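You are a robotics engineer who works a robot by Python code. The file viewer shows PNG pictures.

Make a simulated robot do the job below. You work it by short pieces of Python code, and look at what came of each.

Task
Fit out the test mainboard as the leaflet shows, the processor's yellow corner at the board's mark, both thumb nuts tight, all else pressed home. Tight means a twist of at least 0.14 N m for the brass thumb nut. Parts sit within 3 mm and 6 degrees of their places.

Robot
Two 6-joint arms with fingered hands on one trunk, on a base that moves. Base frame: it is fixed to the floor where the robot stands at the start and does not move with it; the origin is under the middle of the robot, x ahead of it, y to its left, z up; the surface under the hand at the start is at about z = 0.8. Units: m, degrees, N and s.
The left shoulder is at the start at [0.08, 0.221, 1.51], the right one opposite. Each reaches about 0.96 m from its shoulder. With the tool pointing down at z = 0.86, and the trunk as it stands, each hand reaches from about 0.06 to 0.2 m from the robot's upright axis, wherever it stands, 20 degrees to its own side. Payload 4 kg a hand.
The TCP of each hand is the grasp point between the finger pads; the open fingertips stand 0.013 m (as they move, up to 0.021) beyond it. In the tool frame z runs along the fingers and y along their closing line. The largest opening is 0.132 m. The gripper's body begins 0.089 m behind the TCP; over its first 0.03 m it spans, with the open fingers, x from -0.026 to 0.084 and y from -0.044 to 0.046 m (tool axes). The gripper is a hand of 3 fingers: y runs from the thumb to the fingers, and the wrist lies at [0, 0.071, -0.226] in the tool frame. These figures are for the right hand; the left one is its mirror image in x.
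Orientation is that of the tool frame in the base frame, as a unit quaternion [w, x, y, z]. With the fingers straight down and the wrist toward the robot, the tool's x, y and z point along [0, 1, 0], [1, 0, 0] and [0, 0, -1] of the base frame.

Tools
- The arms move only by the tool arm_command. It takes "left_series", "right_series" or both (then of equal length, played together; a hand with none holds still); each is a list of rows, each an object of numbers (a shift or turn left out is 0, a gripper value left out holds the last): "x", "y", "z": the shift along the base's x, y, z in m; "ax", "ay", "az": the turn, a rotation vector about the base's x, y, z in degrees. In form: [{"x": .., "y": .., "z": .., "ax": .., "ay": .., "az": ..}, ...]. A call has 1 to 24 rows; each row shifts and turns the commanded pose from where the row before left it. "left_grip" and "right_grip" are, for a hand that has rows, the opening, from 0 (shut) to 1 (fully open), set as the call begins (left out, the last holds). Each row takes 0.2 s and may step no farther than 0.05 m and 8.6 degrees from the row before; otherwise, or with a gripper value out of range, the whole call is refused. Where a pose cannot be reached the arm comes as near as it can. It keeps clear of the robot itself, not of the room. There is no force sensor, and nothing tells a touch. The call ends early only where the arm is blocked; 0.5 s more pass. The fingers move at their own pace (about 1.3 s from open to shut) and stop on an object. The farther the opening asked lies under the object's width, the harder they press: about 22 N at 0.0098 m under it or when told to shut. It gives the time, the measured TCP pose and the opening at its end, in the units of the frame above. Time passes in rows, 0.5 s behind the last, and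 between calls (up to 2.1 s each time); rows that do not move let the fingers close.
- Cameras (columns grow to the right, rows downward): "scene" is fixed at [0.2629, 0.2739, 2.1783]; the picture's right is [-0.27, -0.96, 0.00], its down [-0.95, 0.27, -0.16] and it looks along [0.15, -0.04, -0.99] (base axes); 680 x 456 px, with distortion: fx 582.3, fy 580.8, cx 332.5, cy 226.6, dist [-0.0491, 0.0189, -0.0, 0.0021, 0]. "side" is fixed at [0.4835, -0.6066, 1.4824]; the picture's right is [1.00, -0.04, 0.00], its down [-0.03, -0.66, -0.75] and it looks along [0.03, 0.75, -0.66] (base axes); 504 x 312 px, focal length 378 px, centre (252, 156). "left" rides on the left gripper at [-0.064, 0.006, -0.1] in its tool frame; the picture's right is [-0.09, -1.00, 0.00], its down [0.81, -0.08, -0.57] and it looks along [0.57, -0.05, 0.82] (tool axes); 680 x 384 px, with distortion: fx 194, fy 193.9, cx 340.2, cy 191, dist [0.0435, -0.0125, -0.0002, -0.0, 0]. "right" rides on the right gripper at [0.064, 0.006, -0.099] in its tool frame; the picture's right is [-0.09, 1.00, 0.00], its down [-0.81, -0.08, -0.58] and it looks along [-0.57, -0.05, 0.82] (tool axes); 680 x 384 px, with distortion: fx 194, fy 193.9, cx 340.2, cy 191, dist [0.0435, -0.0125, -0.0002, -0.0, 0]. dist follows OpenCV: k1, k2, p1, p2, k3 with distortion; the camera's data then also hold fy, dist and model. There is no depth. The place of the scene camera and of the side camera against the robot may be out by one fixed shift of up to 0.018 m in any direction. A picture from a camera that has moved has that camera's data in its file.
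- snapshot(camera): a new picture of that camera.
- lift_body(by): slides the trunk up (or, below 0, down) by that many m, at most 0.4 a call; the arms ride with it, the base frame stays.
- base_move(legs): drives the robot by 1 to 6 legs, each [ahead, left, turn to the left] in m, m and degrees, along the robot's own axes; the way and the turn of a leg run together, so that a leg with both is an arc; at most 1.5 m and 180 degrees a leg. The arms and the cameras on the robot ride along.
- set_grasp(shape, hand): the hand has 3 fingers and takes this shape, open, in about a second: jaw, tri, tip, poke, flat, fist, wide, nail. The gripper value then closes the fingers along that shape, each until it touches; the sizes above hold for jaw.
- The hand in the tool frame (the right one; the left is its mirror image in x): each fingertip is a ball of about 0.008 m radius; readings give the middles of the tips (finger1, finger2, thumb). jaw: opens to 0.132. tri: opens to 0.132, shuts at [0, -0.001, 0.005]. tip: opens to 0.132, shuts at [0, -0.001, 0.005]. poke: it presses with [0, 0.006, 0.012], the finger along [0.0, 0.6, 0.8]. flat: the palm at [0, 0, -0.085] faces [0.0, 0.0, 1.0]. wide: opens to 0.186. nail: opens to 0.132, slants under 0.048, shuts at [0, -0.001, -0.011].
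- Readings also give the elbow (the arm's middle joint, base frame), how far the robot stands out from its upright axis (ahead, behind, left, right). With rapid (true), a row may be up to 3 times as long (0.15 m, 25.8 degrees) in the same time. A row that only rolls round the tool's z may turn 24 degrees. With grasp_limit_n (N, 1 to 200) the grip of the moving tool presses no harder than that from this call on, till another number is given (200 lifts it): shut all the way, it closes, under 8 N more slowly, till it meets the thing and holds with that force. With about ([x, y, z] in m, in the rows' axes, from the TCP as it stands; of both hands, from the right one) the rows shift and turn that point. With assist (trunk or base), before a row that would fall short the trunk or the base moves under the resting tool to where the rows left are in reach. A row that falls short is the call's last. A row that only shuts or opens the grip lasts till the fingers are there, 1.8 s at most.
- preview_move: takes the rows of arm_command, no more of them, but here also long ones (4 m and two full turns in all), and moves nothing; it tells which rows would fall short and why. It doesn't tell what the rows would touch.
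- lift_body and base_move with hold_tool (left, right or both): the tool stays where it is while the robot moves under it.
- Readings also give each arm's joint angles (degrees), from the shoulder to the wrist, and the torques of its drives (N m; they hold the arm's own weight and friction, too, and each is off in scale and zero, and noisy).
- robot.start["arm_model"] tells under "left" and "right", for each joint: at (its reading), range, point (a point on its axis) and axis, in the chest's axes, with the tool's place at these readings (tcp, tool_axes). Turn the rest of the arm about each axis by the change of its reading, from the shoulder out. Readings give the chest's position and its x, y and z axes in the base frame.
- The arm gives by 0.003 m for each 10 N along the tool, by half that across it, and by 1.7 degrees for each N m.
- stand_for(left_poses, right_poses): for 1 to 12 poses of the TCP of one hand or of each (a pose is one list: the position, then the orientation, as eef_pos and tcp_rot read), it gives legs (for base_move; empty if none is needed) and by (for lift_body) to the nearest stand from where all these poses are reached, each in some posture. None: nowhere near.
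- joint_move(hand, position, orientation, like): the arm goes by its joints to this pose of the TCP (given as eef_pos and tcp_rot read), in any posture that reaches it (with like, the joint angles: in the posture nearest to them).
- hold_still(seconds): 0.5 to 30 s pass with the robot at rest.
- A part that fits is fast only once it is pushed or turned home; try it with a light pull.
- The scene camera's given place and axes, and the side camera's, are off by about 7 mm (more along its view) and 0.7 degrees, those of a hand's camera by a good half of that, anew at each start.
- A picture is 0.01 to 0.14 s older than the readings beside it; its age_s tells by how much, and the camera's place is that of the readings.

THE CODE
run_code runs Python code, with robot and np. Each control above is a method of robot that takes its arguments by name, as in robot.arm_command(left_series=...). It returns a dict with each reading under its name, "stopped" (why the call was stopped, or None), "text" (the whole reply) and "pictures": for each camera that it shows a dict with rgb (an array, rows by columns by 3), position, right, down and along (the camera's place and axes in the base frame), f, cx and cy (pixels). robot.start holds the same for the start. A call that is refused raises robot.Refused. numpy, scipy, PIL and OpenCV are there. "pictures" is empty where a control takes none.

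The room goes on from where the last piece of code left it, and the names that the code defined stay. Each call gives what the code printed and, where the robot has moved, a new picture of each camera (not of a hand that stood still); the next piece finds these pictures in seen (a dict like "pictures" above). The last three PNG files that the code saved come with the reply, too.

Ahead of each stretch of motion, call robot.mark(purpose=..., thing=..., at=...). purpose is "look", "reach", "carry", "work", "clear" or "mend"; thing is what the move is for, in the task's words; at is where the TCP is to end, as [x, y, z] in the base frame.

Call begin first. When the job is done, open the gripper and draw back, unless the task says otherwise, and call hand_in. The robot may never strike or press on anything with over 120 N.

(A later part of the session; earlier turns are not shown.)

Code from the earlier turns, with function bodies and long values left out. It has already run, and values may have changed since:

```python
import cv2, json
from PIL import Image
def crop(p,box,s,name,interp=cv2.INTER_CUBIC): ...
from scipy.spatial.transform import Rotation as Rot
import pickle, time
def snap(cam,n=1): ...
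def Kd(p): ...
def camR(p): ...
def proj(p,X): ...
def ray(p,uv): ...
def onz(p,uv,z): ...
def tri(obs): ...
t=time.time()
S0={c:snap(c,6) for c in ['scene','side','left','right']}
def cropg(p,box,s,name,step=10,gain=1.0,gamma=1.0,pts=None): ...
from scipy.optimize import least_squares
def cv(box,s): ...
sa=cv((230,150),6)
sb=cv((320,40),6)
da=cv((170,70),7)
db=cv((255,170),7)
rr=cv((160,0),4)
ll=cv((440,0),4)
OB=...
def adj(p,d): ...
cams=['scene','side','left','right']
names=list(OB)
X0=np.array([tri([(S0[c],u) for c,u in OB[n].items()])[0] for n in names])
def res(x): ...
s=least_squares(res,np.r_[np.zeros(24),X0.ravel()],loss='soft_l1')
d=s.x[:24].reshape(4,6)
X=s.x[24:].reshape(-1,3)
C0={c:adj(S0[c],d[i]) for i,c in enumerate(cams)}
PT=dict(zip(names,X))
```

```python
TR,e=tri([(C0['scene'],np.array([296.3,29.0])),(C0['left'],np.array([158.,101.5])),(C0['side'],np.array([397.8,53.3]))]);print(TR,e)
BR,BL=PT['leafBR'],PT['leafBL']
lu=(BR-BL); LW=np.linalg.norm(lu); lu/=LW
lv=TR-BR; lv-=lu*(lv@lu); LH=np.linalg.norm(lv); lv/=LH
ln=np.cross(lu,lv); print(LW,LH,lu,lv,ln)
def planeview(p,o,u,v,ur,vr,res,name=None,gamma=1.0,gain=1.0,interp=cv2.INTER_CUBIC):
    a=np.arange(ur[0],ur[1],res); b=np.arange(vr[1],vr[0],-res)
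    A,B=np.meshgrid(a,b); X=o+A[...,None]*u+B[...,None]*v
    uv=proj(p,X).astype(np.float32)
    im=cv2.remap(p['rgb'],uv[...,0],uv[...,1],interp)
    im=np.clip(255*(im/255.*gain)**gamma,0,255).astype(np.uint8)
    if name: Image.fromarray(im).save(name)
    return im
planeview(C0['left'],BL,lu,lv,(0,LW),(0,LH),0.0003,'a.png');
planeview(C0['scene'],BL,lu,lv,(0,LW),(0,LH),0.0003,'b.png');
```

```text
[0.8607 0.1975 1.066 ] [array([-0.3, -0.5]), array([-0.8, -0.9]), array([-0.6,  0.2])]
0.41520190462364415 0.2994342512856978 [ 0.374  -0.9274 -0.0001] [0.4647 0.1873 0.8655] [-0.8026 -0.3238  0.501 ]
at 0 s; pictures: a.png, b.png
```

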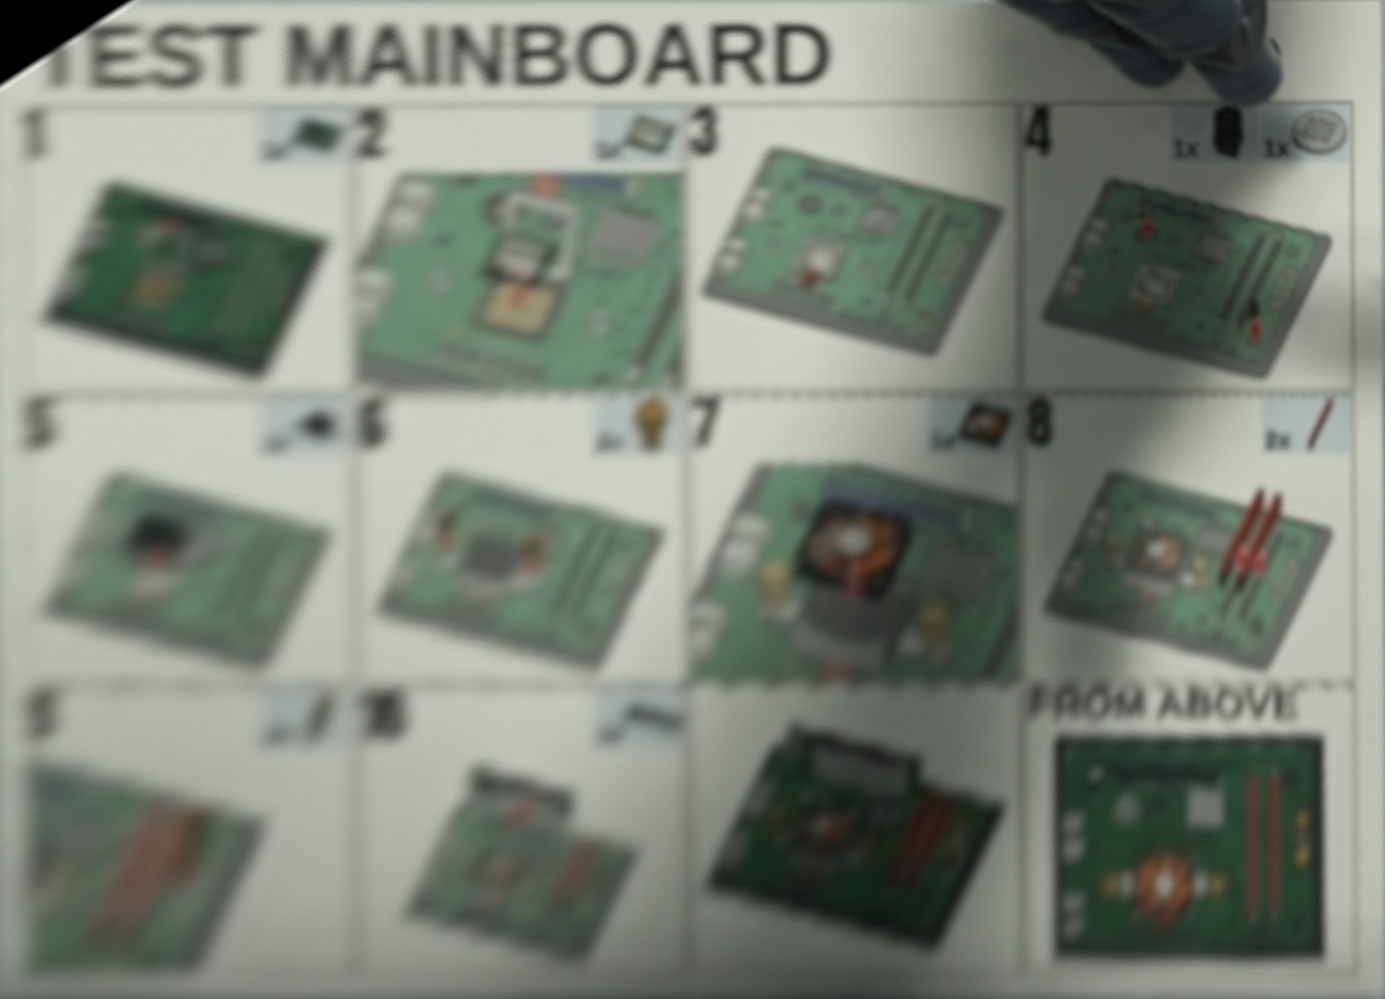

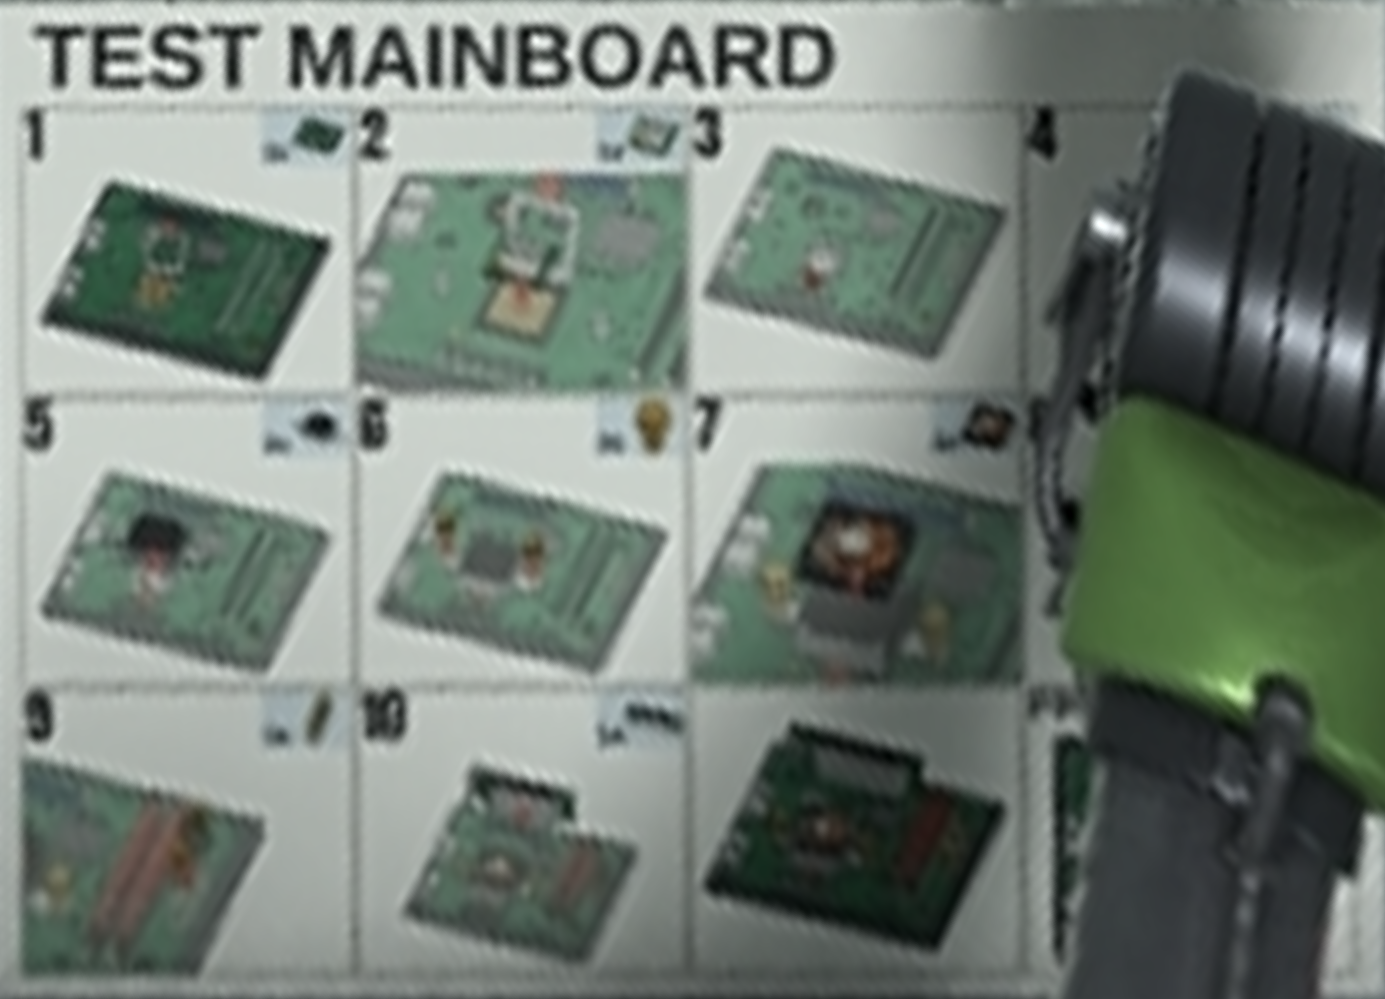

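```python
AM=robot.start['arm_model']
JI=[0,1,3,4,5,6]
def rotm(a,t):
    a=np.asarray(a,float); a=a/np.linalg.norm(a); K=np.array([[0,-a[2],a[1]],[a[2],0,-a[0]],[-a[1],a[0],0]])
    return np.eye(3)+np.sin(t)*K+(1-np.cos(t))*K@K
KM={}
for h in ['left','right']:
    m=AM[h]; Rt=np.array(m['tool_axes']).T; u,s_,vt=np.linalg.svd(Rt)
    KM[h]=dict(q0=np.array(m['at'])[JI],lim=np.array(m['range'])[JI],pt=np.array(m['point'])[JI],ax=np.array(m['axis'])[JI],p=np.array(m['tcp']),R=u@vt)
def fk(h,q,full=False):
    m=KM[h]; R=np.eye(3); t=np.zeros(3); pts=[];axs=[]
    for i in range(6):
        pts.append(R@m['pt'][i]+t); axs.append(R@m['ax'][i])
        Ri=rotm(m['ax'][i],np.radians(q[i]-m['q0'][i])); t=R@(m['pt'][i]-Ri@m['pt'][i])+t; R=R@Ri
    p=R@m['p']+t; Rt=R@m['R']
    return (p,Rt,np.array(pts),np.array(axs)) if full else (p,Rt)
def ik(h,p,R,q,it=40,clip=True):
    q=np.array(q,float); lim=KM[h]['lim']
    for k in range(it):
        p0,R0,pts,axs=fk(h,q,True)
        e=np.r_[p-p0,0.3*Rot.from_matrix(R@R0.T).as_rotvec()]
        if np.linalg.norm(e)<1e-5: break
        J=np.r_[np.cross(axs,p0-pts).T,0.3*axs.T]
        dq=np.degrees(J.T@np.linalg.solve(J@J.T+1e-5*np.eye(6),e)); mx=np.abs(dq).max()
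        if mx>20: dq*=20/mx
        q+=dq
        if clip: q=np.clip(q,lim[:,0],lim[:,1])
    return q,np.linalg.norm(e)
def Rz(a): return rotm([0,0,1],np.radians(a))
def Rdown(yaw):
    # yaw: direction of tool y (thumb->fingers) in base frame
    y=np.array([np.cos(np.radians(yaw)),np.sin(np.radians(yaw)),0]); z=np.array([0,0,-1.]); return np.c_[np.cross(y,z),y,z]
def tochest(p,R,stand):
    x,y,hd,z=stand; Rc=Rz(hd); c=np.array([x,y,0])+Rc@np.array([0.0063,0,z])
    return Rc.T@(p-c),Rc.T@R
def yawscan(h,p,stand,step=20):
    out={}
    q=None
    pc,Rc=tochest(p,Rdown(180+stand[2]),stand)
    q0,e=ik(h,pc,Rc,[0,30,70,0,-60,0.1] if False else [0,30,70,0,-70,0],100,clip=False)
    return q0,e
for h in ['left','right']:
    pc,Rc=tochest(np.array([0.54,0.12,0.84]),Rdown(0),(0,0,0,1.51))
    q,e=ik(h,pc,Rc,KM[h]['q0'],clip=False); 
    for sg in (1,-1):
        qq=q.copy()
        for yaw in range(0,361,30):
            for y2 in np.linspace(max(0,yaw-30),yaw,7):
                pc,Rc=tochest(np.array([0.54,0.12,0.84]),Rdown(sg*y2),(0,0,0,1.51)); qq,e=ik(h,pc,Rc,qq,clip=False)
            print(h,sg*yaw,np.round(qq),round(e,4))
BY=19.5; U=Rz(BY)@np.array([0,-1.,0]); V=Rz(BY)@np.array([1.,0,0]); Z=np.array([0,0,1.])
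O=np.array([0.5402,0.1216,0.0])
planeview(C0['scene'],O+Z*0.815,U,V,(-0.45,0.5),(-0.15,0.45),0.0006,'a.png',gamma=0.8);
```

```text
left 0 [ -11.   31.   40.    7. -111.   11.] 0.0
left 30 [  -7.   27.   47.   24. -107.   37.] 0.0
left 60 [ -5.  21.  57.  36. -96.  63.] 0.0
left 90 [ -4.  14.  67.  41. -81.  87.] 0.0
left 120 [ -5.   8.  75.  36. -63. 114.] 0.0
left 150 [ -9.   4.  79.  18. -47. 151.] 0.0
left 180 [-15.   4.  80. -13. -46. 200.] 0.0
left 210 [-19.   7.  76. -34. -59. 240.] 0.0
left 240 [-21.  13.  69. -40. -78. 269.] 0.0
left 270 [-20.  20.  59. -37. -94. 293.] 0.0
left 300 [ -18.   26.   49.  -26. -105.  318.] 0.0
left 330 [ -15.   31.   41.  -10. -111.  344.] 0.0
left 360 [ -11.   31.   40.    7. -111.  371.] 0.0
left 0 [ -11.   31.   40.    7. -111.   11.] 0.0
left -30 [ -15.   31.   41.  -10. -111.  -16.] 0.0
left -60 [ -18.   26.   49.  -26. -105.  -42.] 0.0
left -90 [-20.  20.  59. -37. -94. -67.] 0.0
left -120 [-21.  13.  69. -40. -78. -91.] 0.0
left -150 [ -19.    7.   76.  -34.  -59. -120.] 0.0
left -180 [ -15.    4.   80.  -13.  -46. -160.] 0.0
left -210 [  -9.    4.   79.   18.  -47. -209.] 0.0
left -240 [  -5.    8.   75.   36.  -63. -246.] 0.0
left -270 [  -4.   14.   67.   41.  -81. -273.] 0.0
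left -300 [  -5.   21.   57.   36.  -96. -297.] 0.0
left -330 [  -7.   27.   47.   24. -107. -323.] 0.0
left -360 [ -11.   31.   40.    7. -111. -349.] 0.0
right 0 [-33.  56.  -2.  19. -89.  26.] 0.0522
right 30 [-36.  56.  -2.   4. -94.   5.] 0.0613
right 60 [-39.  56.  -2. -12. -92. -17.] 0.0578
right 90 [-42.  55.  -2. -27. -83. -37.] 0.0417
right 120 [-44.  53.  -2. -41. -69. -55.] 0.0157
right 150 [-44.  34.  35. -43. -64. -89.] 0.0
right 180 [ -41.   25.   50.  -34.  -49. -122.] 0.0
right 210 [ -38.   22.   55.   -8.  -38. -168.] 0.0
right 240 [ -34.   23.   53.   25.  -43. -220.] 0.0
right 270 [ -31.   29.   43.   41.  -57. -258.] 0.0
right 300 [ -30.   46.   11.   45.  -66. -292.] 0.0017
right 330 [ -31.   53.   -0.   34.  -78. -314.] 0.0317
right 360 [ -33.   55.   -0.   19.  -90. -334.] 0.0529
right 0 [-33.  56.  -2.  19. -89.  26.] 0.0522
right -30 [-31.  54.  -2.  34. -77.  45.] 0.0311
right -60 [-30.  44.  17.  44. -68.  70.] 0.0011
right -90 [-31.  29.  43.  41. -57. 102.] 0.0
right -120 [-34.  23.  53.  25. -43. 140.] 0.0
right -150 [-38.  22.  55.  -8. -38. 192.] 0.0
right -180 [-41.  25.  50. -34. -49. 238.] 0.0
right -210 [-44.  34.  35. -43. -64. 271.] 0.0
right -240 [-44.  46.  13. -39. -75. 300.] 0.0243
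right -270 [-42.  48.  13. -27. -90. 320.] 0.0493
right -300 [-39.  49.  13. -12. -99. 342.] 0.0645
right -330 [ -36.   49.   13.    4. -101.  365.] 0.0678
right -360 [-33.  48.  13.  19. -96. 388.] 0.0592
at 0 s; pictures: a.png
```

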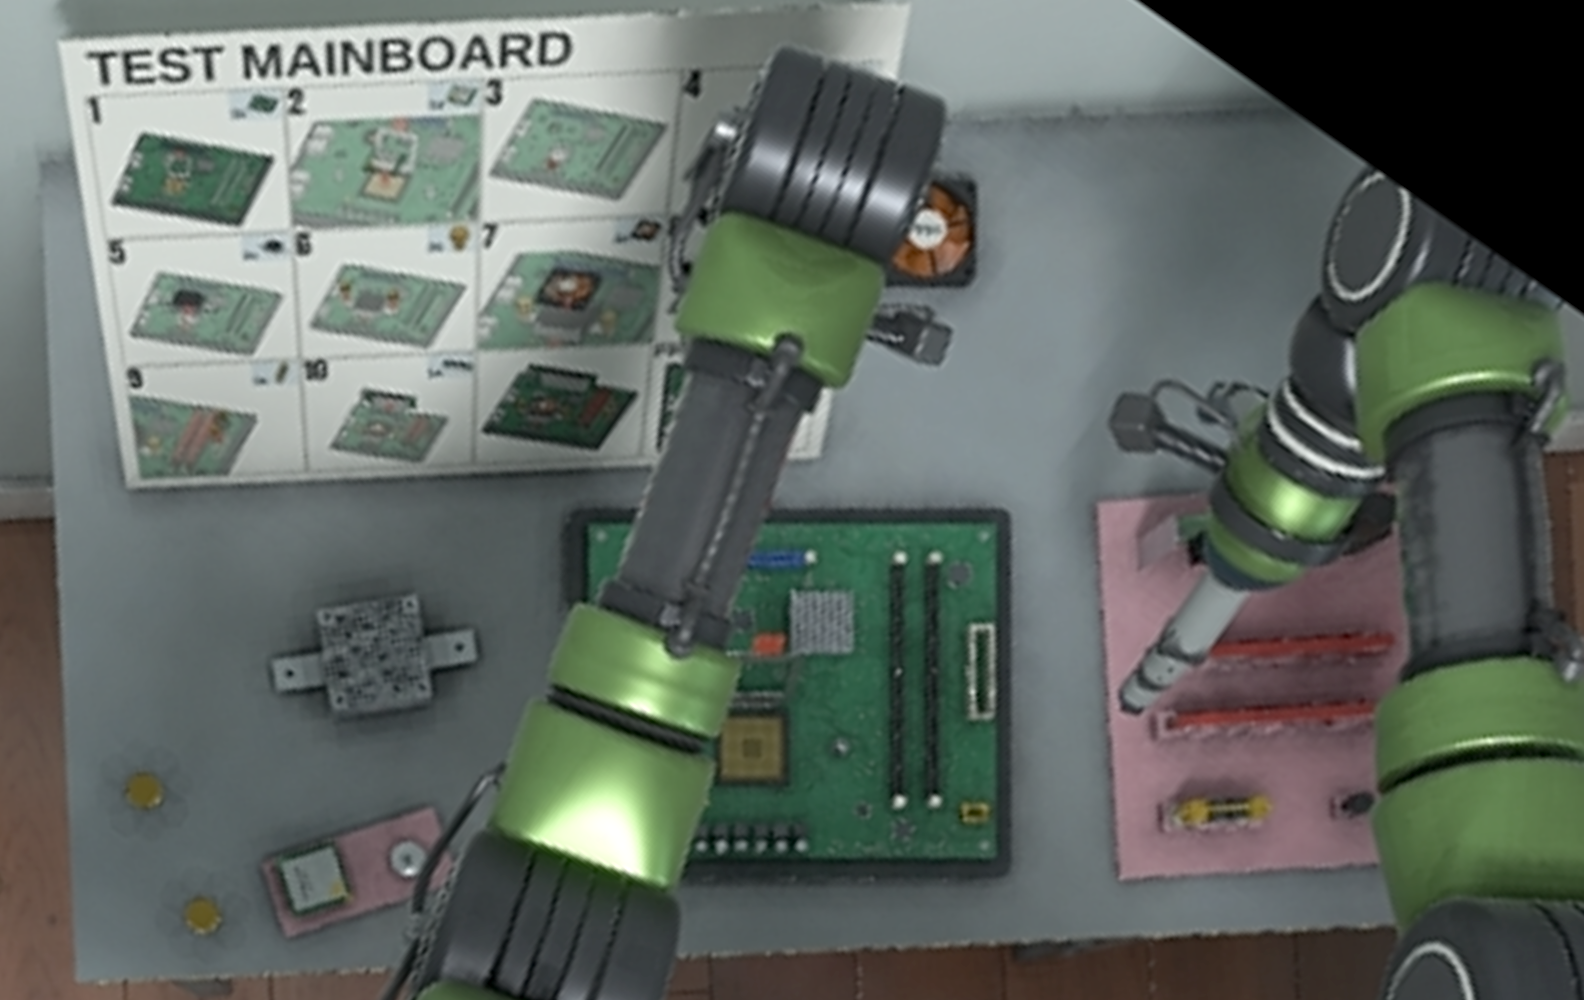

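```python
def W(u,v,z): return O+U*u+V*v+Z*z
def B(X):
    X=np.asarray(X)-O; return np.stack([X@U,X@V,X[...,2]],-1)
def Rp(psi): return Rdown(BY+psi)
def solve(h,p,R,stand,psi):
    # continuation from psi=0
    q=np.array([0,30,45,0,-105,0.])
    for t in np.linspace(0,1,8):
        pc,Rc=tochest(p,Rz(-psi*(1-t))@R,stand); q,e=ik(h,pc,Rc,q,clip=False,it=25)
    return q,e
poses=[('left',-0.262,-0.077,0.825,17),('left',-0.262,-0.077,0.93,17),('left',0,0,0.83,-90),('left',-0.047,0.078,0.83,-90),('left',-0.225,0.056,0.83,8),('left',0,0,0.86,0),('left',0,0,0.92,0),
('left',-0.365,-0.025,0.83,90),('left',-0.052,0,0.87,0),('left',0.052,0,0.87,0),('left',0.052,0,0.87,120),('left',0.052,0,0.87,-150),
('right',0.105,0.31,0.815,90),('right',0,0,0.88,90),('right',0.355,-0.035,0.83,0),('right',0.133,-0.04,0.84,0),('right',0.31,0.02,0.83,0),('right',0.31,0.02,0.9,0),('right',0.088,0.04,0.85,90),('right',0.088,0.04,0.85,-90),('right',0.32,0.13,0.86,0),('right',-0.01,0.113,0.88,0),('right',-0.01,0.113,0.93,0),('right',0.052,0,0.87,0)]
for (su,sv,sz) in [(0.03,-0.45,1.51),(0.03,-0.42,1.55),(0.03,-0.39,1.58)]:
    c=W(su,sv,0); st=(c[0],c[1],BY,sz); print('stand',su,sv,sz,c)
    for h,u,v,z,psi in poses:
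        q,e=solve(h,W(u,v,z),Rp(psi),st,psi); lim=KM[h]['lim']
        print('  ',h,u,v,z,psi,np.round(q),'BAD' if e>1e-3 or (q<lim[:,0]).any() or (q>lim[:,1]).any() else '')
print(B(onz(C0['scene'],np.array([[455,194.],[284,322]]),0.0)))
print(B(onz(C0['side'],np.array([[207,244.],[178,216],[212,204]]),0.0)))
print(B(np.zeros(3)))
```

```text
stand 0.03 -0.45 1.51 [ 0.126  -0.0569  0.    ]
   left -0.262 -0.077 0.825 17 [  14.   -0.   82.    2. -122.    3.] BAD
   left -0.262 -0.077 0.93 17 [  14.   -2.  101.    2. -140.    4.] BAD
   left 0 0 0.83 -90 [ -35.   13.   66.  -32. -103.  -56.] 
   left -0.047 0.078 0.83 -90 [-26.  21.  54. -35. -95. -61.] 
   left -0.225 0.056 0.83 8 [   5.   22.   54.    2. -116.    3.] BAD
   left 0 0 0.86 0 [ -23.   17.   67.   17. -120.   27.] BAD
   left 0 0 0.92 0 [ -23.   15.   79.   20. -130.   31.] BAD
   left -0.365 -0.025 0.83 90 [  36.    8.   73.   33. -105.   56.] 
   left -0.052 0 0.87 0 [ -17.   13.   73.   14. -124.   21.] BAD
   left 0.052 0 0.87 0 [ -29.   20.   63.   21. -118.   33.] BAD
   left 0.052 0 0.87 120 [-29.  -0.  90.  24. -56. 141.] 
   left 0.052 0 0.87 -150 [ -42.    5.   83.  -39.  -78. -103.] 
   right 0.105 0.31 0.815 90 [-18.  54.   5. -33. -77. -58.] BAD
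   right 0 0 0.88 90 [ -41.   18.   68.  -31. -112.  -54.] 
   right 0.355 -0.035 0.83 0 [  14.    7.   74.  -11. -120.  -17.] BAD
   right 0.133 -0.04 0.84 0 [ -17.    7.   77.   12. -122.   19.] BAD
   right 0.31 0.02 0.83 0 [   7.   15.   64.   -5. -119.   -8.] BAD
   right 0.31 0.02 0.9 0 [   7.   13.   79.   -6. -131.  -10.] BAD
   right 0.088 0.04 0.85 90 [ -30.   16.   66.  -35. -102.  -62.] 
   right 0.088 0.04 0.85 -90 [-13.   7.  78.  40. -78.  97.] 
   right 0.32 0.13 0.86 0 [   7.   40.   28.   -5. -108.   -7.] 
   right -0.01 0.113 0.88 0 [ -25.   43.   28.   16. -108.   25.] BAD
   right -0.01 0.113 0.93 0 [ -25.   43.   34.   18. -114.   27.] 
   right 0.052 0 0.87 0 [ -24.   17.   68.   18. -121.   29.] BAD
stand 0.03 -0.42 1.55 [ 0.1543 -0.0469  0.    ]
   left -0.262 -0.077 0.825 17 [  16.   -3.   78.    1. -115.    1.] BAD
   left -0.262 -0.077 0.93 17 [  16.   -6.   99.    1. -133.    2.] BAD
   left 0 0 0.83 -90 [-38.  11.  62. -31. -99. -50.] 
   left -0.047 0.078 0.83 -90 [-27.  19.  50. -35. -91. -57.] 
   left -0.225 0.056 0.83 8 [   6.   19.   50.    2. -110.    2.] 
   left 0 0 0.86 0 [ -25.   14.   64.   17. -114.   27.] 
   left 0 0 0.92 0 [ -25.   11.   78.   19. -125.   31.] BAD
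   left -0.365 -0.025 0.83 90 [  38.    6.   68.   31. -100.   51.] 
   left -0.052 0 0.87 0 [ -19.   10.   71.   14. -119.   21.] BAD
   left 0.052 0 0.87 0 [ -31.   18.   60.   21. -112.   33.] 
   left 0.052 0 0.87 120 [-31.  -3.  86.  24. -50. 141.] 
   left 0.052 0 0.87 -150 [-45.   3.  79. -40. -75. -97.] 
   right 0.105 0.31 0.815 90 [-19.  51.   5. -33. -75. -56.] BAD
   right 0 0 0.88 90 [ -44.   15.   65.  -29. -108.  -49.] 
   right 0.355 -0.035 0.83 0 [  16.    4.   71.  -11. -114.  -16.] 
   right 0.133 -0.04 0.84 0 [ -18.    4.   73.   13. -115.   19.] BAD
   right 0.31 0.02 0.83 0 [   8.   12.   60.   -5. -113.   -8.] 
   right 0.31 0.02 0.9 0 [   8.    9.   77.   -6. -126.  -10.] BAD
   right 0.088 0.04 0.85 90 [-32.  13.  63. -33. -98. -57.] 
   right 0.088 0.04 0.85 -90 [-14.   4.  75.  41. -73.  93.] 
   right 0.32 0.13 0.86 0 [   7.   37.   26.   -5. -103.   -7.] 
   right -0.01 0.113 0.88 0 [ -27.   39.   28.   17. -103.   25.] BAD
   right -0.01 0.113 0.93 0 [ -27.   39.   36.   18. -111.   27.] 
   right 0.052 0 0.87 0 [ -26.   14.   66.   18. -115.   28.] BAD
stand 0.03 -0.39 1.58 [ 0.1826 -0.0369  0.    ]
   left -0.262 -0.077 0.825 17 [  17.   -5.   75.   -0. -110.   -0.] 
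   left -0.262 -0.077 0.93 17 [  17.  -10.   98.   -0. -128.   -0.] BAD
   left 0 0 0.83 -90 [-40.  10.  58. -29. -96. -45.] 
   left -0.047 0.078 0.83 -90 [-29.  17.  48. -34. -88. -53.] 
   left -0.225 0.056 0.83 8 [   6.   16.   49.    1. -106.    2.] 
   left 0 0 0.86 0 [ -27.   11.   63.   18. -109.   27.] 
   left 0 0 0.92 0 [ -27.    8.   77.   20. -120.   31.] BAD
   left -0.365 -0.025 0.83 90 [ 41.   4.  65.  29. -97.  46.] 
   left -0.052 0 0.87 0 [ -20.    6.   70.   14. -114.   21.] 
   left 0.052 0 0.87 0 [ -33.   15.   59.   21. -108.   33.] 
   left 0.052 0 0.87 120 [-34.  -6.  84.  25. -44. 141.] 
   left 0.052 0 0.87 -150 [-48.   1.  76. -41. -73. -91.] 
   right 0.105 0.31 0.815 90 [-19.  48.   5. -33. -73. -54.] BAD
   right 0 0 0.88 90 [ -46.   13.   63.  -27. -105.  -44.] 
   right 0.355 -0.035 0.83 0 [  17.    2.   68.  -11. -109.  -17.] 
   right 0.133 -0.04 0.84 0 [ -19.    1.   71.   13. -110.   20.] 
   right 0.31 0.02 0.83 0 [   8.   10.   59.   -6. -108.   -8.] 
   right 0.31 0.02 0.9 0 [   8.    5.   77.   -6. -122.  -10.] BAD
   right 0.088 0.04 0.85 90 [-34.  11.  61. -32. -96. -52.] 
   right 0.088 0.04 0.85 -90 [-15.   1.  73.  42. -68.  91.] 
   right 0.32 0.13 0.86 0 [   8.   33.   28.   -5. -101.   -7.] 
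   right -0.01 0.113 0.88 0 [ -28.   35.   30.   17. -101.   26.] BAD
   right -0.01 0.113 0.93 0 [ -28.   34.   39.   19. -109.   28.] 
   right 0.052 0 0.87 0 [ -28.   11.   64.   19. -111.   29.] 
[[ 0.4026 -0.0732  0.    ]
 [-0.4049 -0.0995  0.    ]]
[[-0.363  -0.1039  0.    ]
 [-0.5748 -0.1902  0.    ]
 [-0.5872 -0.0101  0.    ]]
[-0.0657 -0.5498  0.    ]
at 0 s; pictures: none, as the robot has not moved
```

```python
cropg(S0['scene'],(340,270,680,456),3,'a.png',gamma=0.55)
cropg(S0['side'],(0,80,260,312),4,'b.png',gamma=0.55)
X,e=tri([(C0['scene'],np.array([469.,320])),(C0['side'],np.array([149,273.5])),(C0['right'],np.array([223.7,115]))]);print('button',X,e)
print(onz(C0['scene'],np.array([[395,313],[470,296],[505,325],[527,395],[362,350.]]),X[2]-0.02))
print(onz(C0['right'],np.array([[131,45],[176,118.]]),X[2]-0.01))
print(onz(C0['side'],np.array([[85,283],[60,255.]]),X[2]-0.01))
```

```text
button [ 0.2229 -0.0697  0.5075] [array([-10.5, -17.9]), array([-1.1, 16.1]), array([-26. ,  -4.4])]
[[ 0.2413  0.111   0.4875]
 [ 0.2303 -0.111   0.4875]
 [ 0.1242 -0.1828  0.4875]
 [-0.0791 -0.1828  0.4875]
 [ 0.1658  0.2308  0.4875]]
[[ 0.13    0.0958  0.4975]
 [ 0.138  -0.0869  0.4975]]
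[[ 0.0391 -0.0372  0.4975]
 [-0.0624  0.0582  0.4975]]
at 0 s; pictures: a.png, b.png
```

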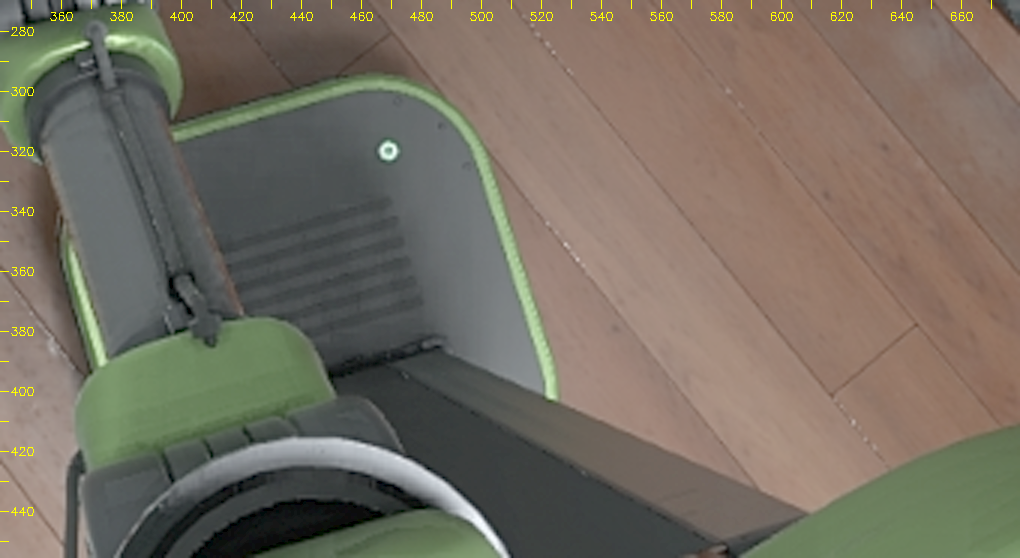

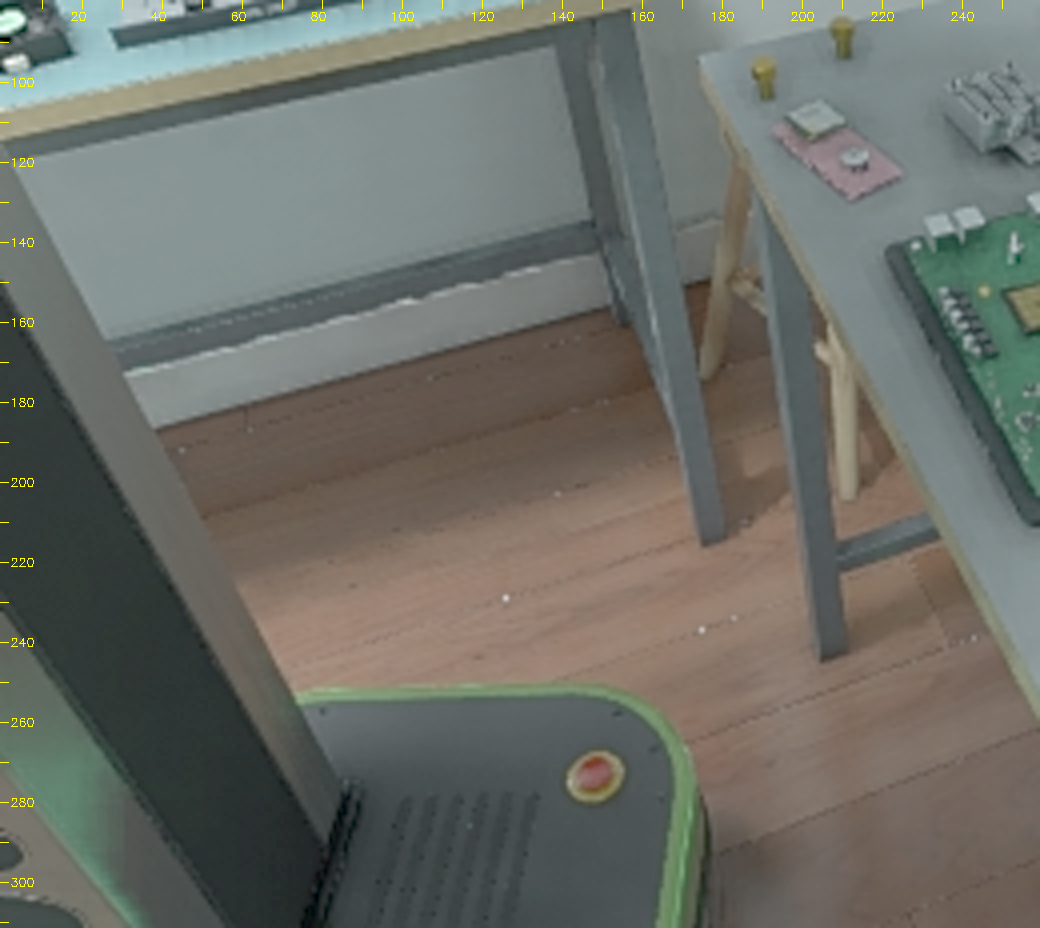

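```python
from scipy.spatial.transform import Slerp
ST={k:v for k,v in robot.start.items() if k not in('pictures','arm_model')}
def q2R(q): return Rot.from_quat([q[1],q[2],q[3],q[0]]).as_matrix()
def R2q(R):
    q=Rot.from_matrix(R).as_quat(); return [q[3],q[0],q[1],q[2]]
def pose(h,s=None):
    s=s or ST; return np.array(s[h+'_eef_pos'],float),q2R(s[h+'_tcp_rot'])
CMD={h:pose(h) for h in ['left','right']}
LOG=[]; PICS=[]
def upd(r):
    for k,v in r.items():
        if k!='pictures': ST[k]=v
    LOG.append({k:v for k,v in r.items() if k!='pictures'})
    if r.get('stopped'): print('STOPPED:',r['stopped'])
    return r
def psi_of(R): return (np.degrees(np.arctan2(R[1,1],R[0,1]))-BY+180)%360-180
def show(h):
    p,R=pose(h); pc,Rc=CMD[h]
    print(h,'t',ST['time'],'uvz',B(p),'psi %.1f'%psi_of(R),'zax',np.array([R[:,2]@U,R[:,2]@V]),'w',ST[h+'_width'],'\n   meas-cmd mm',np.round((B(p)-B(pc))*1000,1),'rot',np.round(np.degrees(Rot.from_matrix(R@Rc.T).as_rotvec()),2),'q',ST[h+'_joint angles'],'tq',ST[h+'_joint torques'],'\n   tips',ST[h+'_fingertips'],'chest',ST['chest position'])
def Rt(psi,tilt=0,tilty=0):
    # tilt>0: fingers lean toward tool +y ; tilty>0: fingers lean toward tool +x
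    return Rp(psi)@rotm([1,0,0],-np.radians(tilt))@rotm([0,1,0],np.radians(tilty))
def path(h,wps,v=0.04,w=8.0,n=None,smooth=True):
    ps=[CMD[h][0]]+[np.array(a,float) for a,b in wps]; Rs=[CMD[h][1]]+[b for a,b in wps]
    vs=v if np.ndim(v) else [v]*len(wps)
    L=[max(np.linalg.norm(ps[i+1]-ps[i])/vs[i],np.degrees(Rot.from_matrix(Rs[i+1]@Rs[i].T).magnitude())/w,1e-3) for i in range(len(wps))]
    s=np.r_[0,np.cumsum(L)]; ez=1 if (smooth and s[-1]>2.5) else 0
    N=n or int(np.ceil(s[-1]+ez-1e-6)); N=max(N,1)
    wt=np.ones(N)
    if ez and N>=3: wt[0]=wt[-1]=0.5
    t=np.minimum(np.cumsum(wt)/wt.sum()*s[-1],s[-1])
    sl=Slerp(s,Rot.from_matrix(np.array(Rs)))
    return [(np.array([np.interp(x,s,np.array(ps)[:,k]) for k in range(3)]),sl(x).as_matrix()) for x in t]
def torows(h,pp,start=None):
    p0,R0=start or CMD[h]; rows=[]
    for p,R in pp:
        d=p-p0; a=np.degrees(Rot.from_matrix(R@R0.T).as_rotvec())
        rows.append(dict(zip(['x','y','z','ax','ay','az'],[float(x) for x in np.r_[d,a]]))); p0,R0=p,R
    return rows
def check(h,pp,dz=0,verbose=True):
    c=np.array(ST['chest position'])+Z*dz; A=np.array(ST['chest axes']); q=np.array(ST[h+'_joint angles'])[JI]; Q=[];E=[]
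    p0,R0=pose(h); pf,Rf=fk(h,q); off=pf-A@(p0-np.array(ST['chest position']))
    for p,R in pp:
        q,e=ik(h,A@(p-c)+off,A@R,q,clip=False); Q.append(q);E.append(e)
    Q=np.array(Q); lim=KM[h]['lim']; ok=max(E)<1e-3 and (Q>=lim[:,0]-0.5).all() and (Q<=lim[:,1]+0.5).all()
    if verbose: print(h,'n',len(pp),'ok' if ok else 'BAD','min',np.round(Q.min(0)),'max',np.round(Q.max(0)),'end',np.round(Q[-1]),'e %.4f'%max(E))
    return ok
def run(left=None,right=None,lg=None,rg=None,**kw):
    PP={h:pp for h,pp in [('left',left),('right',right)] if pp is not None}
    N=max(len(pp) for pp in PP.values())
    for h in PP: PP[h]=list(PP[h])+[PP[h][-1]]*(N-len(PP[h]))
    nch=int(np.ceil(N/24)); cuts=np.linspace(0,N,nch+1).round().astype(int)
    for a,b in zip(cuts[:-1],cuts[1:]):
        args=dict(kw)
        for h,pp in PP.items(): args[h+'_series']=torows(h,pp[a:b])
        if lg is not None: args['left_grip']=float(lg)
        if rg is not None: args['right_grip']=float(rg)
        r=upd(robot.arm_command(**args))
        for h,pp in PP.items(): CMD[h]=pp[b-1]
        if r.get('stopped'):
            print(r['text'][:600])
            for h in PP: CMD[h]=pose(h)
            break
    return r
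def hold(h,n=1): return [CMD[h]]*n
def grab(cam,n=3,tag=None):
    p=snap(cam,n); p['cam']=cam; p['st']=dict(ST); p['tag']=tag; p['id']=len(PICS); PICS.append(p)
    pickle.dump(p,open('pic%03d.pkl'%p['id'],'wb')); return p
for c in ['left','right']:
    p=S0[c]; p['cam']=c; p['st']=dict(ST); p['tag']='start'; p['id']=len(PICS); PICS.append(p)
STAND=W(0.01,-0.36,0)
def pre(p,R):  # pose now, which the base move carries to (p,R)
    return Rz(-BY)@(p-STAND),Rz(-BY)@R
L1=(W(-0.01,0.02,0.97),Rt(-12,16)); L2=pre(W(-0.262,-0.077,0.92),Rt(17,16))
R2=pre(W(0.30,-0.06,0.95),Rt(75,0))
print(B(L2[0]),B(R2[0]))
sv=dict(CMD)
CMD['left']=(sv['left'][0]+Z*0.07,sv['left'][1]); CMD['right']=(sv['right'][0]+Z*0.07,sv['right'][1])
check('left',path('left',[L1]),dz=0.07); check('left',path('left',[L1,L2]),dz=0.07)
check('right',path('right',[(0.5*(CMD['right'][0]+R2[0])+Z*0.0,Rt(30,10)),R2]),dz=0.07)
CMD.update(sv)
```

```text
[-0.2276 -0.1922  0.92  ] [ 0.3078 -0.3638  0.95  ]
left n 7 BAD min [ -10.   16.   68.    0. -117.    1.] max [  -1.   35.   77.    8. -116.   19.] end [ -10.   16.   77.    8. -116.   19.] e 0.0000
left n 15 BAD min [  -9.  -26.   68.    0. -117.    1.] max [  14.   35.  111.    8. -109.   19.] end [  14.  -26.  111.    1. -109.    3.] e 0.0000
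right n 14 BAD min [ -16.  -22.   34.  -39. -136.  -78.] max [  0.  53. 112.  10. -99.  16.] end [  0. -22. 112. -39. -99. -78.] e 0.0000
at 0 s; pictures: none, as the robot has not moved
```

```python
robot.mark(purpose='reach',thing='processor',at=W(-0.262,-0.077,0.825).tolist())
upd(robot.lift_body(by=0.07))
for h in CMD: CMD[h]=pose(h); show(h)
L1=(W(-0.01,0.02,0.97),Rt(-12,21))
R1=(W(0.25,-0.08,0.99),Rt(35,22))
pl=path('left',[L1]); pr=path('right',[R1]); n=max(len(pl),len(pr))
pl=path('left',[L1],n=n); pr=path('right',[R1],n=n)
check('left',pl); check('right',pr)
print(robot.preview_move(left_series=torows('left',pl),right_series=torows('right',pr))['text'])
```

```text
left t 1.6 uvz [-0.0318  0.2113  1.1113] psi -19.5 zax [0.1593 0.4499] w 0.1321 
   meas-cmd mm [0. 0. 0.] rot [0. 0. 0.] q [0.0, 37.0, 0.0, 66.6, 0.0, -114.8, 0.0] tq [2.13, 22.54, -0.92, 7.6, -0.13, -0.13, 0.3] 
   tips [[-0.0123, 0.0735, 0.0046], [0.0118, 0.0747, 0.005], [-0.0004, -0.0751, 0.0038]] chest [0.0069, -0.0005, 1.5779]
right t 1.6 uvz [0.1814 0.0682 1.1098] psi -19.5 zax [ 0.0017 -0.0036] w 0.1318 
   meas-cmd mm [0. 0. 0.] rot [0. 0. 0.] q [-16.5, 64.5, 0.0, 12.4, 11.6, -115.2, 17.8] tq [1.2, 35.48, 2.63, 5.2, 0.22, -0.97, -0.16] 
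   tips [[0.0118, 0.0746, 0.0051], [-0.0126, 0.0742, 0.0052], [0.0, -0.0752, 0.0037]] chest [0.0069, -0.0005, 1.5779]
left n 9 BAD min [ -11.   13.   68.    0. -116.    1.] max [  -1.   35.   81.    6. -112.   20.] end [ -11.   13.   81.    6. -112.   20.] e 0.0000
right n 9 BAD min [ -16.   12.   31.  -14. -129.  -50.] max [  -8.   55.   86.   10. -110.   16.] end [  -8.   12.   86.  -14. -110.  -50.] e 0.0000
right hand would fall short: row 1, 2, 3, 4, 5, 6, 7, 8, 9 (row 1: joint 3 at its end (1 is at the shoulder); short by 0.007 m and 2.0 degrees; another posture of the arm reaches the last pose; with assist the robot looks for a place from which the rows are in reach)
left fingertips at the last pose, as now bent (base frame): [[0.626, 0.134, 0.993], [0.623, 0.158, 0.993], [0.486, 0.128, 0.941]]
right fingertips at the last pose, as now bent (base frame): [[0.575, -0.079, 1.015], [0.594, -0.093, 1.015], [0.504, -0.199, 0.96]]
at 2 s; pictures: scene, right, left, side
```

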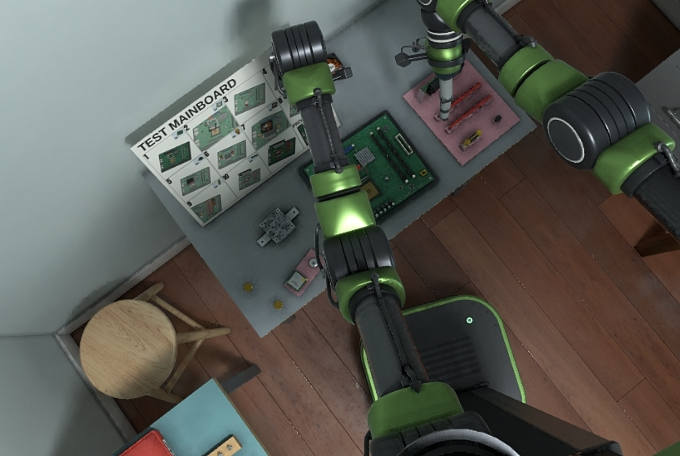

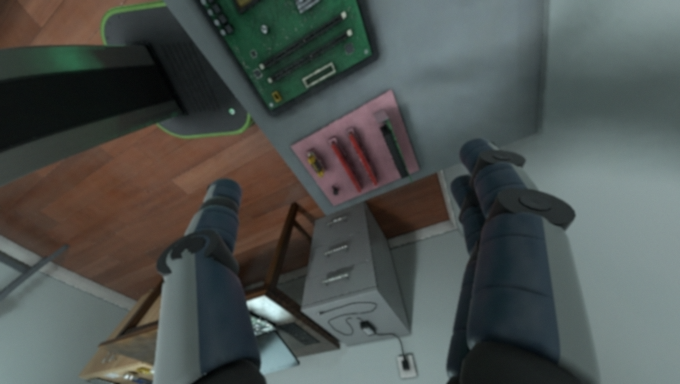

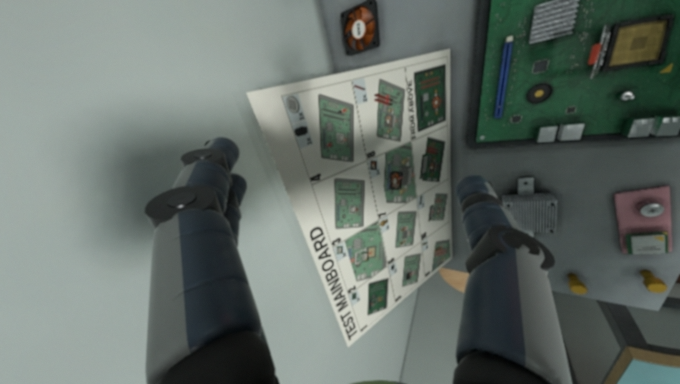

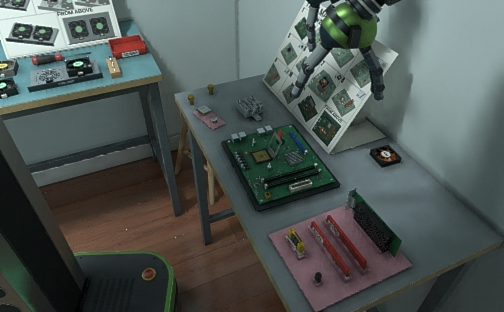

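```python
grab('left',tag='lifted'); grab('right',tag='lifted')
def chest(): return np.array(ST['chest position']),np.array(ST['chest axes'])
def jpath(h,wps,v=0.042,w=8.0,n=None):
    c,A=chest(); q=np.array(ST[h+'_joint angles'])[JI]
    p0,R0=pose(h); pf,Rf=fk(h,q); off=pf-A@(p0-c); Ro=Rf.T@A@R0
    def IK(p,R,q): return ik(h,A@(p-c)+off,A@R@Ro.T,q,clip=False)[0]
    def FK(q):
        p,R=fk(h,q); return A.T@(p-off)+c,A.T@R@Ro
    Q=[IK(*CMD[h],q)]; last=CMD[h]
    for wp in wps:
        q=Q[-1]; sl=Slerp([0,1],Rot.from_matrix([last[1],wp[1]]))
        for t in np.linspace(0,1,12)[1:]: q=IK(last[0]*(1-t)+wp[0]*t,sl(t).as_matrix(),q)
        Q.append(q); last=wp
    Q=np.array(Q); tt=np.linspace(0,len(wps),60*len(wps)+1)
    Qd=np.stack([np.interp(tt,np.arange(len(Q)),Q[:,k]) for k in range(6)],1); D=[FK(q) for q in Qd]
    s=np.r_[0,np.cumsum([max(np.linalg.norm(b[0]-a[0])/v,np.degrees(Rot.from_matrix(b[1]@a[1].T).magnitude())/w,1e-6) for a,b in zip(D[:-1],D[1:])])]
    N=n or int(np.ceil(s[-1]+1)); wt=np.ones(N); wt[0]=wt[-1]=0.5; t=np.cumsum(wt)/wt.sum()*s[-1]
    out=[FK(np.array([np.interp(x,s,Qd[:,k]) for k in range(6)])) for x in t]; out[-1]=wps[-1]
    return out
def both(fl,wl,fr,wr):
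    n=max(len(fl('left',wl)),len(fr('right',wr))); return fl('left',wl,n=n),fr('right',wr,n=n)
pl,pr=both(jpath,[L1],jpath,[R1])
check('left',pl); check('right',pr); print(B(np.array([p for p,R in pl])),B(np.array([p for p,R in pr])))
pv=robot.preview_move(left_series=torows('left',pl),right_series=torows('right',pr)); print(pv['text'],pv.keys())
```

```text
left n 9 ok min [ -11.   13.   67.    0. -115.    1.] max [  -1.   36.   81.    6. -112.   20.] end [ -11.   13.   81.    6. -112.   20.] e 0.0000
right n 9 BAD min [ -16.   64.  -62.  -23. -112.  -27.] max [ -8.  82.  11.  10. -35.  13.] end [ -8.  82. -62. -23. -35. -26.] e 0.0004
[[-0.0281  0.201   1.101 ]
 [-0.0215  0.1795  1.0809]
 [-0.0161  0.1571  1.0615]
 [-0.012   0.1338  1.0429]
 [-0.0091  0.1097  1.0251]
 [-0.0076  0.0848  1.0082]
 [-0.0075  0.0593  0.9922]
 [-0.0088  0.0332  0.9771]
 [-0.01    0.02    0.97  ]] [[ 0.1869  0.0706  1.0955]
 [ 0.1978  0.0709  1.0692]
 [ 0.2081  0.0649  1.0461]
 [ 0.2178  0.0524  1.0265]
 [ 0.2266  0.0335  1.0106]
 [ 0.2345  0.0081  0.9989]
 [ 0.2415 -0.0234  0.9917]
 [ 0.2475 -0.0605  0.9893]
 [ 0.25   -0.08    0.99  ]]
every row is in reach
left fingertips at the last pose, as now bent (base frame): [[0.626, 0.134, 0.994], [0.623, 0.157, 0.994], [0.486, 0.127, 0.941]]
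right fingertips at the last pose, as now bent (base frame): [[0.575, -0.079, 1.015], [0.594, -0.093, 1.015], [0.504, -0.198, 0.96]] dict_keys(['stopped', 'text', 'every row is in reach', 'left fingertips at the last pose, as now bent (base frame)', 'right fingertips at the last pose, as now bent (base frame)', 'pictures'])
at 2 s; pictures: scene, side
```

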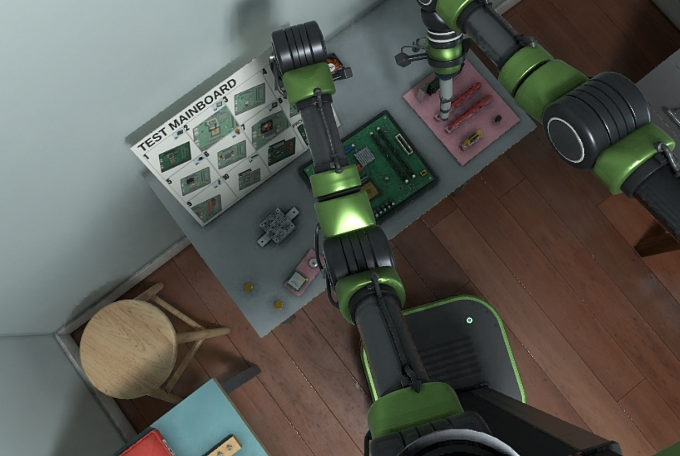

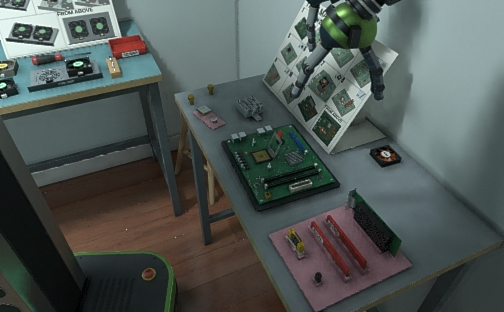

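```python
def ik(h,p,R,q,it=40,clip=True):
    q=np.array(q,float); lim=KM[h]['lim']
    for k in range(it):
        p0,R0,pts,axs=fk(h,q,True)
        e=np.r_[p-p0,0.3*Rot.from_matrix(R@R0.T).as_rotvec()]
        if np.linalg.norm(e)<1e-5: break
        J=np.r_[np.cross(axs,p0-pts).T,0.3*axs.T]
        dq=np.degrees(J.T@np.linalg.solve(J@J.T+1e-5*np.eye(6),e)); mx=np.abs(dq).max()
        if mx>15: dq*=15/mx
        q+=dq
        if q[2]<13: q[2]=13+0.5*(13-q[2])
        if clip: q=np.clip(q,lim[:,0],lim[:,1])
    return q,np.linalg.norm(e)
pl,pr=both(jpath,[L1],jpath,[R1])
okl=check('left',pl); okr=check('right',pr); print(B(np.array([p for p,R in pr])))
pv=robot.preview_move(left_series=torows('left',pl),right_series=torows('right',pr)); print(pv['text'])
if okl and okr and 'fall short' not in pv['text']:
    run(pl,pr); show('left'); show('right')
    a=grab('left',tag='L1'); b=grab('right',tag='R1')
    cropg(a,(280,0,600,220),4,'a.png',gamma=0.8); cropg(b,(200,0,600,260),3,'b.png',gamma=0.8)
```

```text
left n 9 ok min [ -11.   13.   67.    0. -115.    1.] max [  -1.   36.   81.    6. -112.   20.] end [ -11.   13.   81.    6. -112.   20.] e 0.0000
right n 9 BAD min [ -16.   12.   14.  -14. -114.  -50.] max [  -8.   64.   86.   10. -110.   13.] end [  -8.   12.   86.  -14. -110.  -50.] e 0.0045
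[[ 0.1869  0.0706  1.0955]
 [ 0.1978  0.0709  1.0692]
 [ 0.2081  0.0649  1.0461]
 [ 0.2178  0.0524  1.0265]
 [ 0.2266  0.0335  1.0106]
 [ 0.2345  0.0081  0.9989]
 [ 0.2415 -0.0234  0.9917]
 [ 0.2475 -0.0605  0.9893]
 [ 0.25   -0.08    0.99  ]]
every row is in reach
left fingertips at the last pose, as now bent (base frame): [[0.626, 0.134, 0.994], [0.623, 0.157, 0.994], [0.486, 0.127, 0.941]]
right fingertips at the last pose, as now bent (base frame): [[0.575, -0.079, 1.015], [0.594, -0.093, 1.015], [0.504, -0.198, 0.96]]
at 2 s; pictures: scene, side
```

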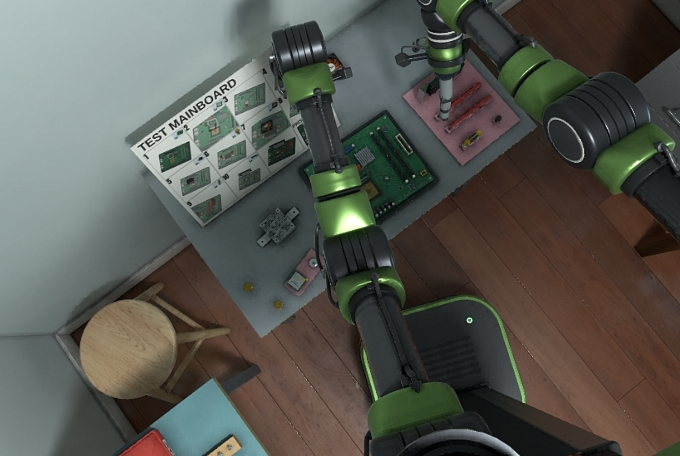

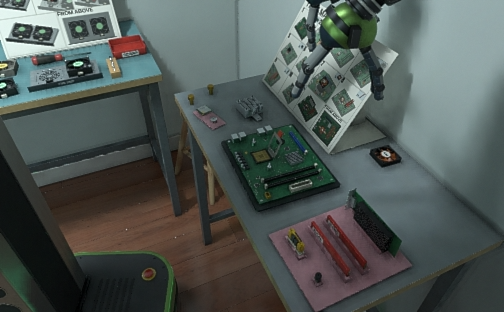

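```python
run(pl,pr); show('left'); show('right')
a=grab('left',tag='L1'); b=grab('right',tag='R1')
cropg(a,(280,0,600,220),4,'a.png',gamma=0.8); cropg(b,(200,0,600,260),3,'b.png',gamma=0.8)
```

```text
left t 5.0 uvz [-0.0083  0.0186  0.9727] psi -11.9 zax [0.0747 0.3528] w 0.1321 
   meas-cmd mm [ 1.7 -1.4  2.7] rot [ 0.01 -0.14  0.08] q [-10.7, 12.9, 0.0, 81.5, 6.3, -112.1, 19.7] tq [1.94, 14.25, -0.73, 7.73, -0.12, -0.29, 0.29] 
   tips [[-0.0123, 0.0735, 0.0046], [0.0118, 0.0747, 0.005], [-0.0004, -0.0751, 0.0038]] chest [0.0037, -0.0003, 1.5782]
right t 5.0 uvz [ 0.2512 -0.0852  0.9924] psi 34.9 zax [-0.2156  0.3099] w 0.1318 
   meas-cmd mm [ 1.2 -5.2  2.4] rot [ 0.13 -0.12 -0.12] q [-7.8, 11.1, 0.0, 86.9, -13.7, -109.9, -49.9] tq [1.56, 16.69, 2.22, 7.8, -0.17, -0.53, -0.12] 
   tips [[0.0118, 0.0746, 0.0051], [-0.0126, 0.0742, 0.0052], [0.0, -0.0752, 0.0037]] chest [0.0037, -0.0003, 1.5782]
at 5 s; pictures: scene, right, left, side, a.png, b.png
```

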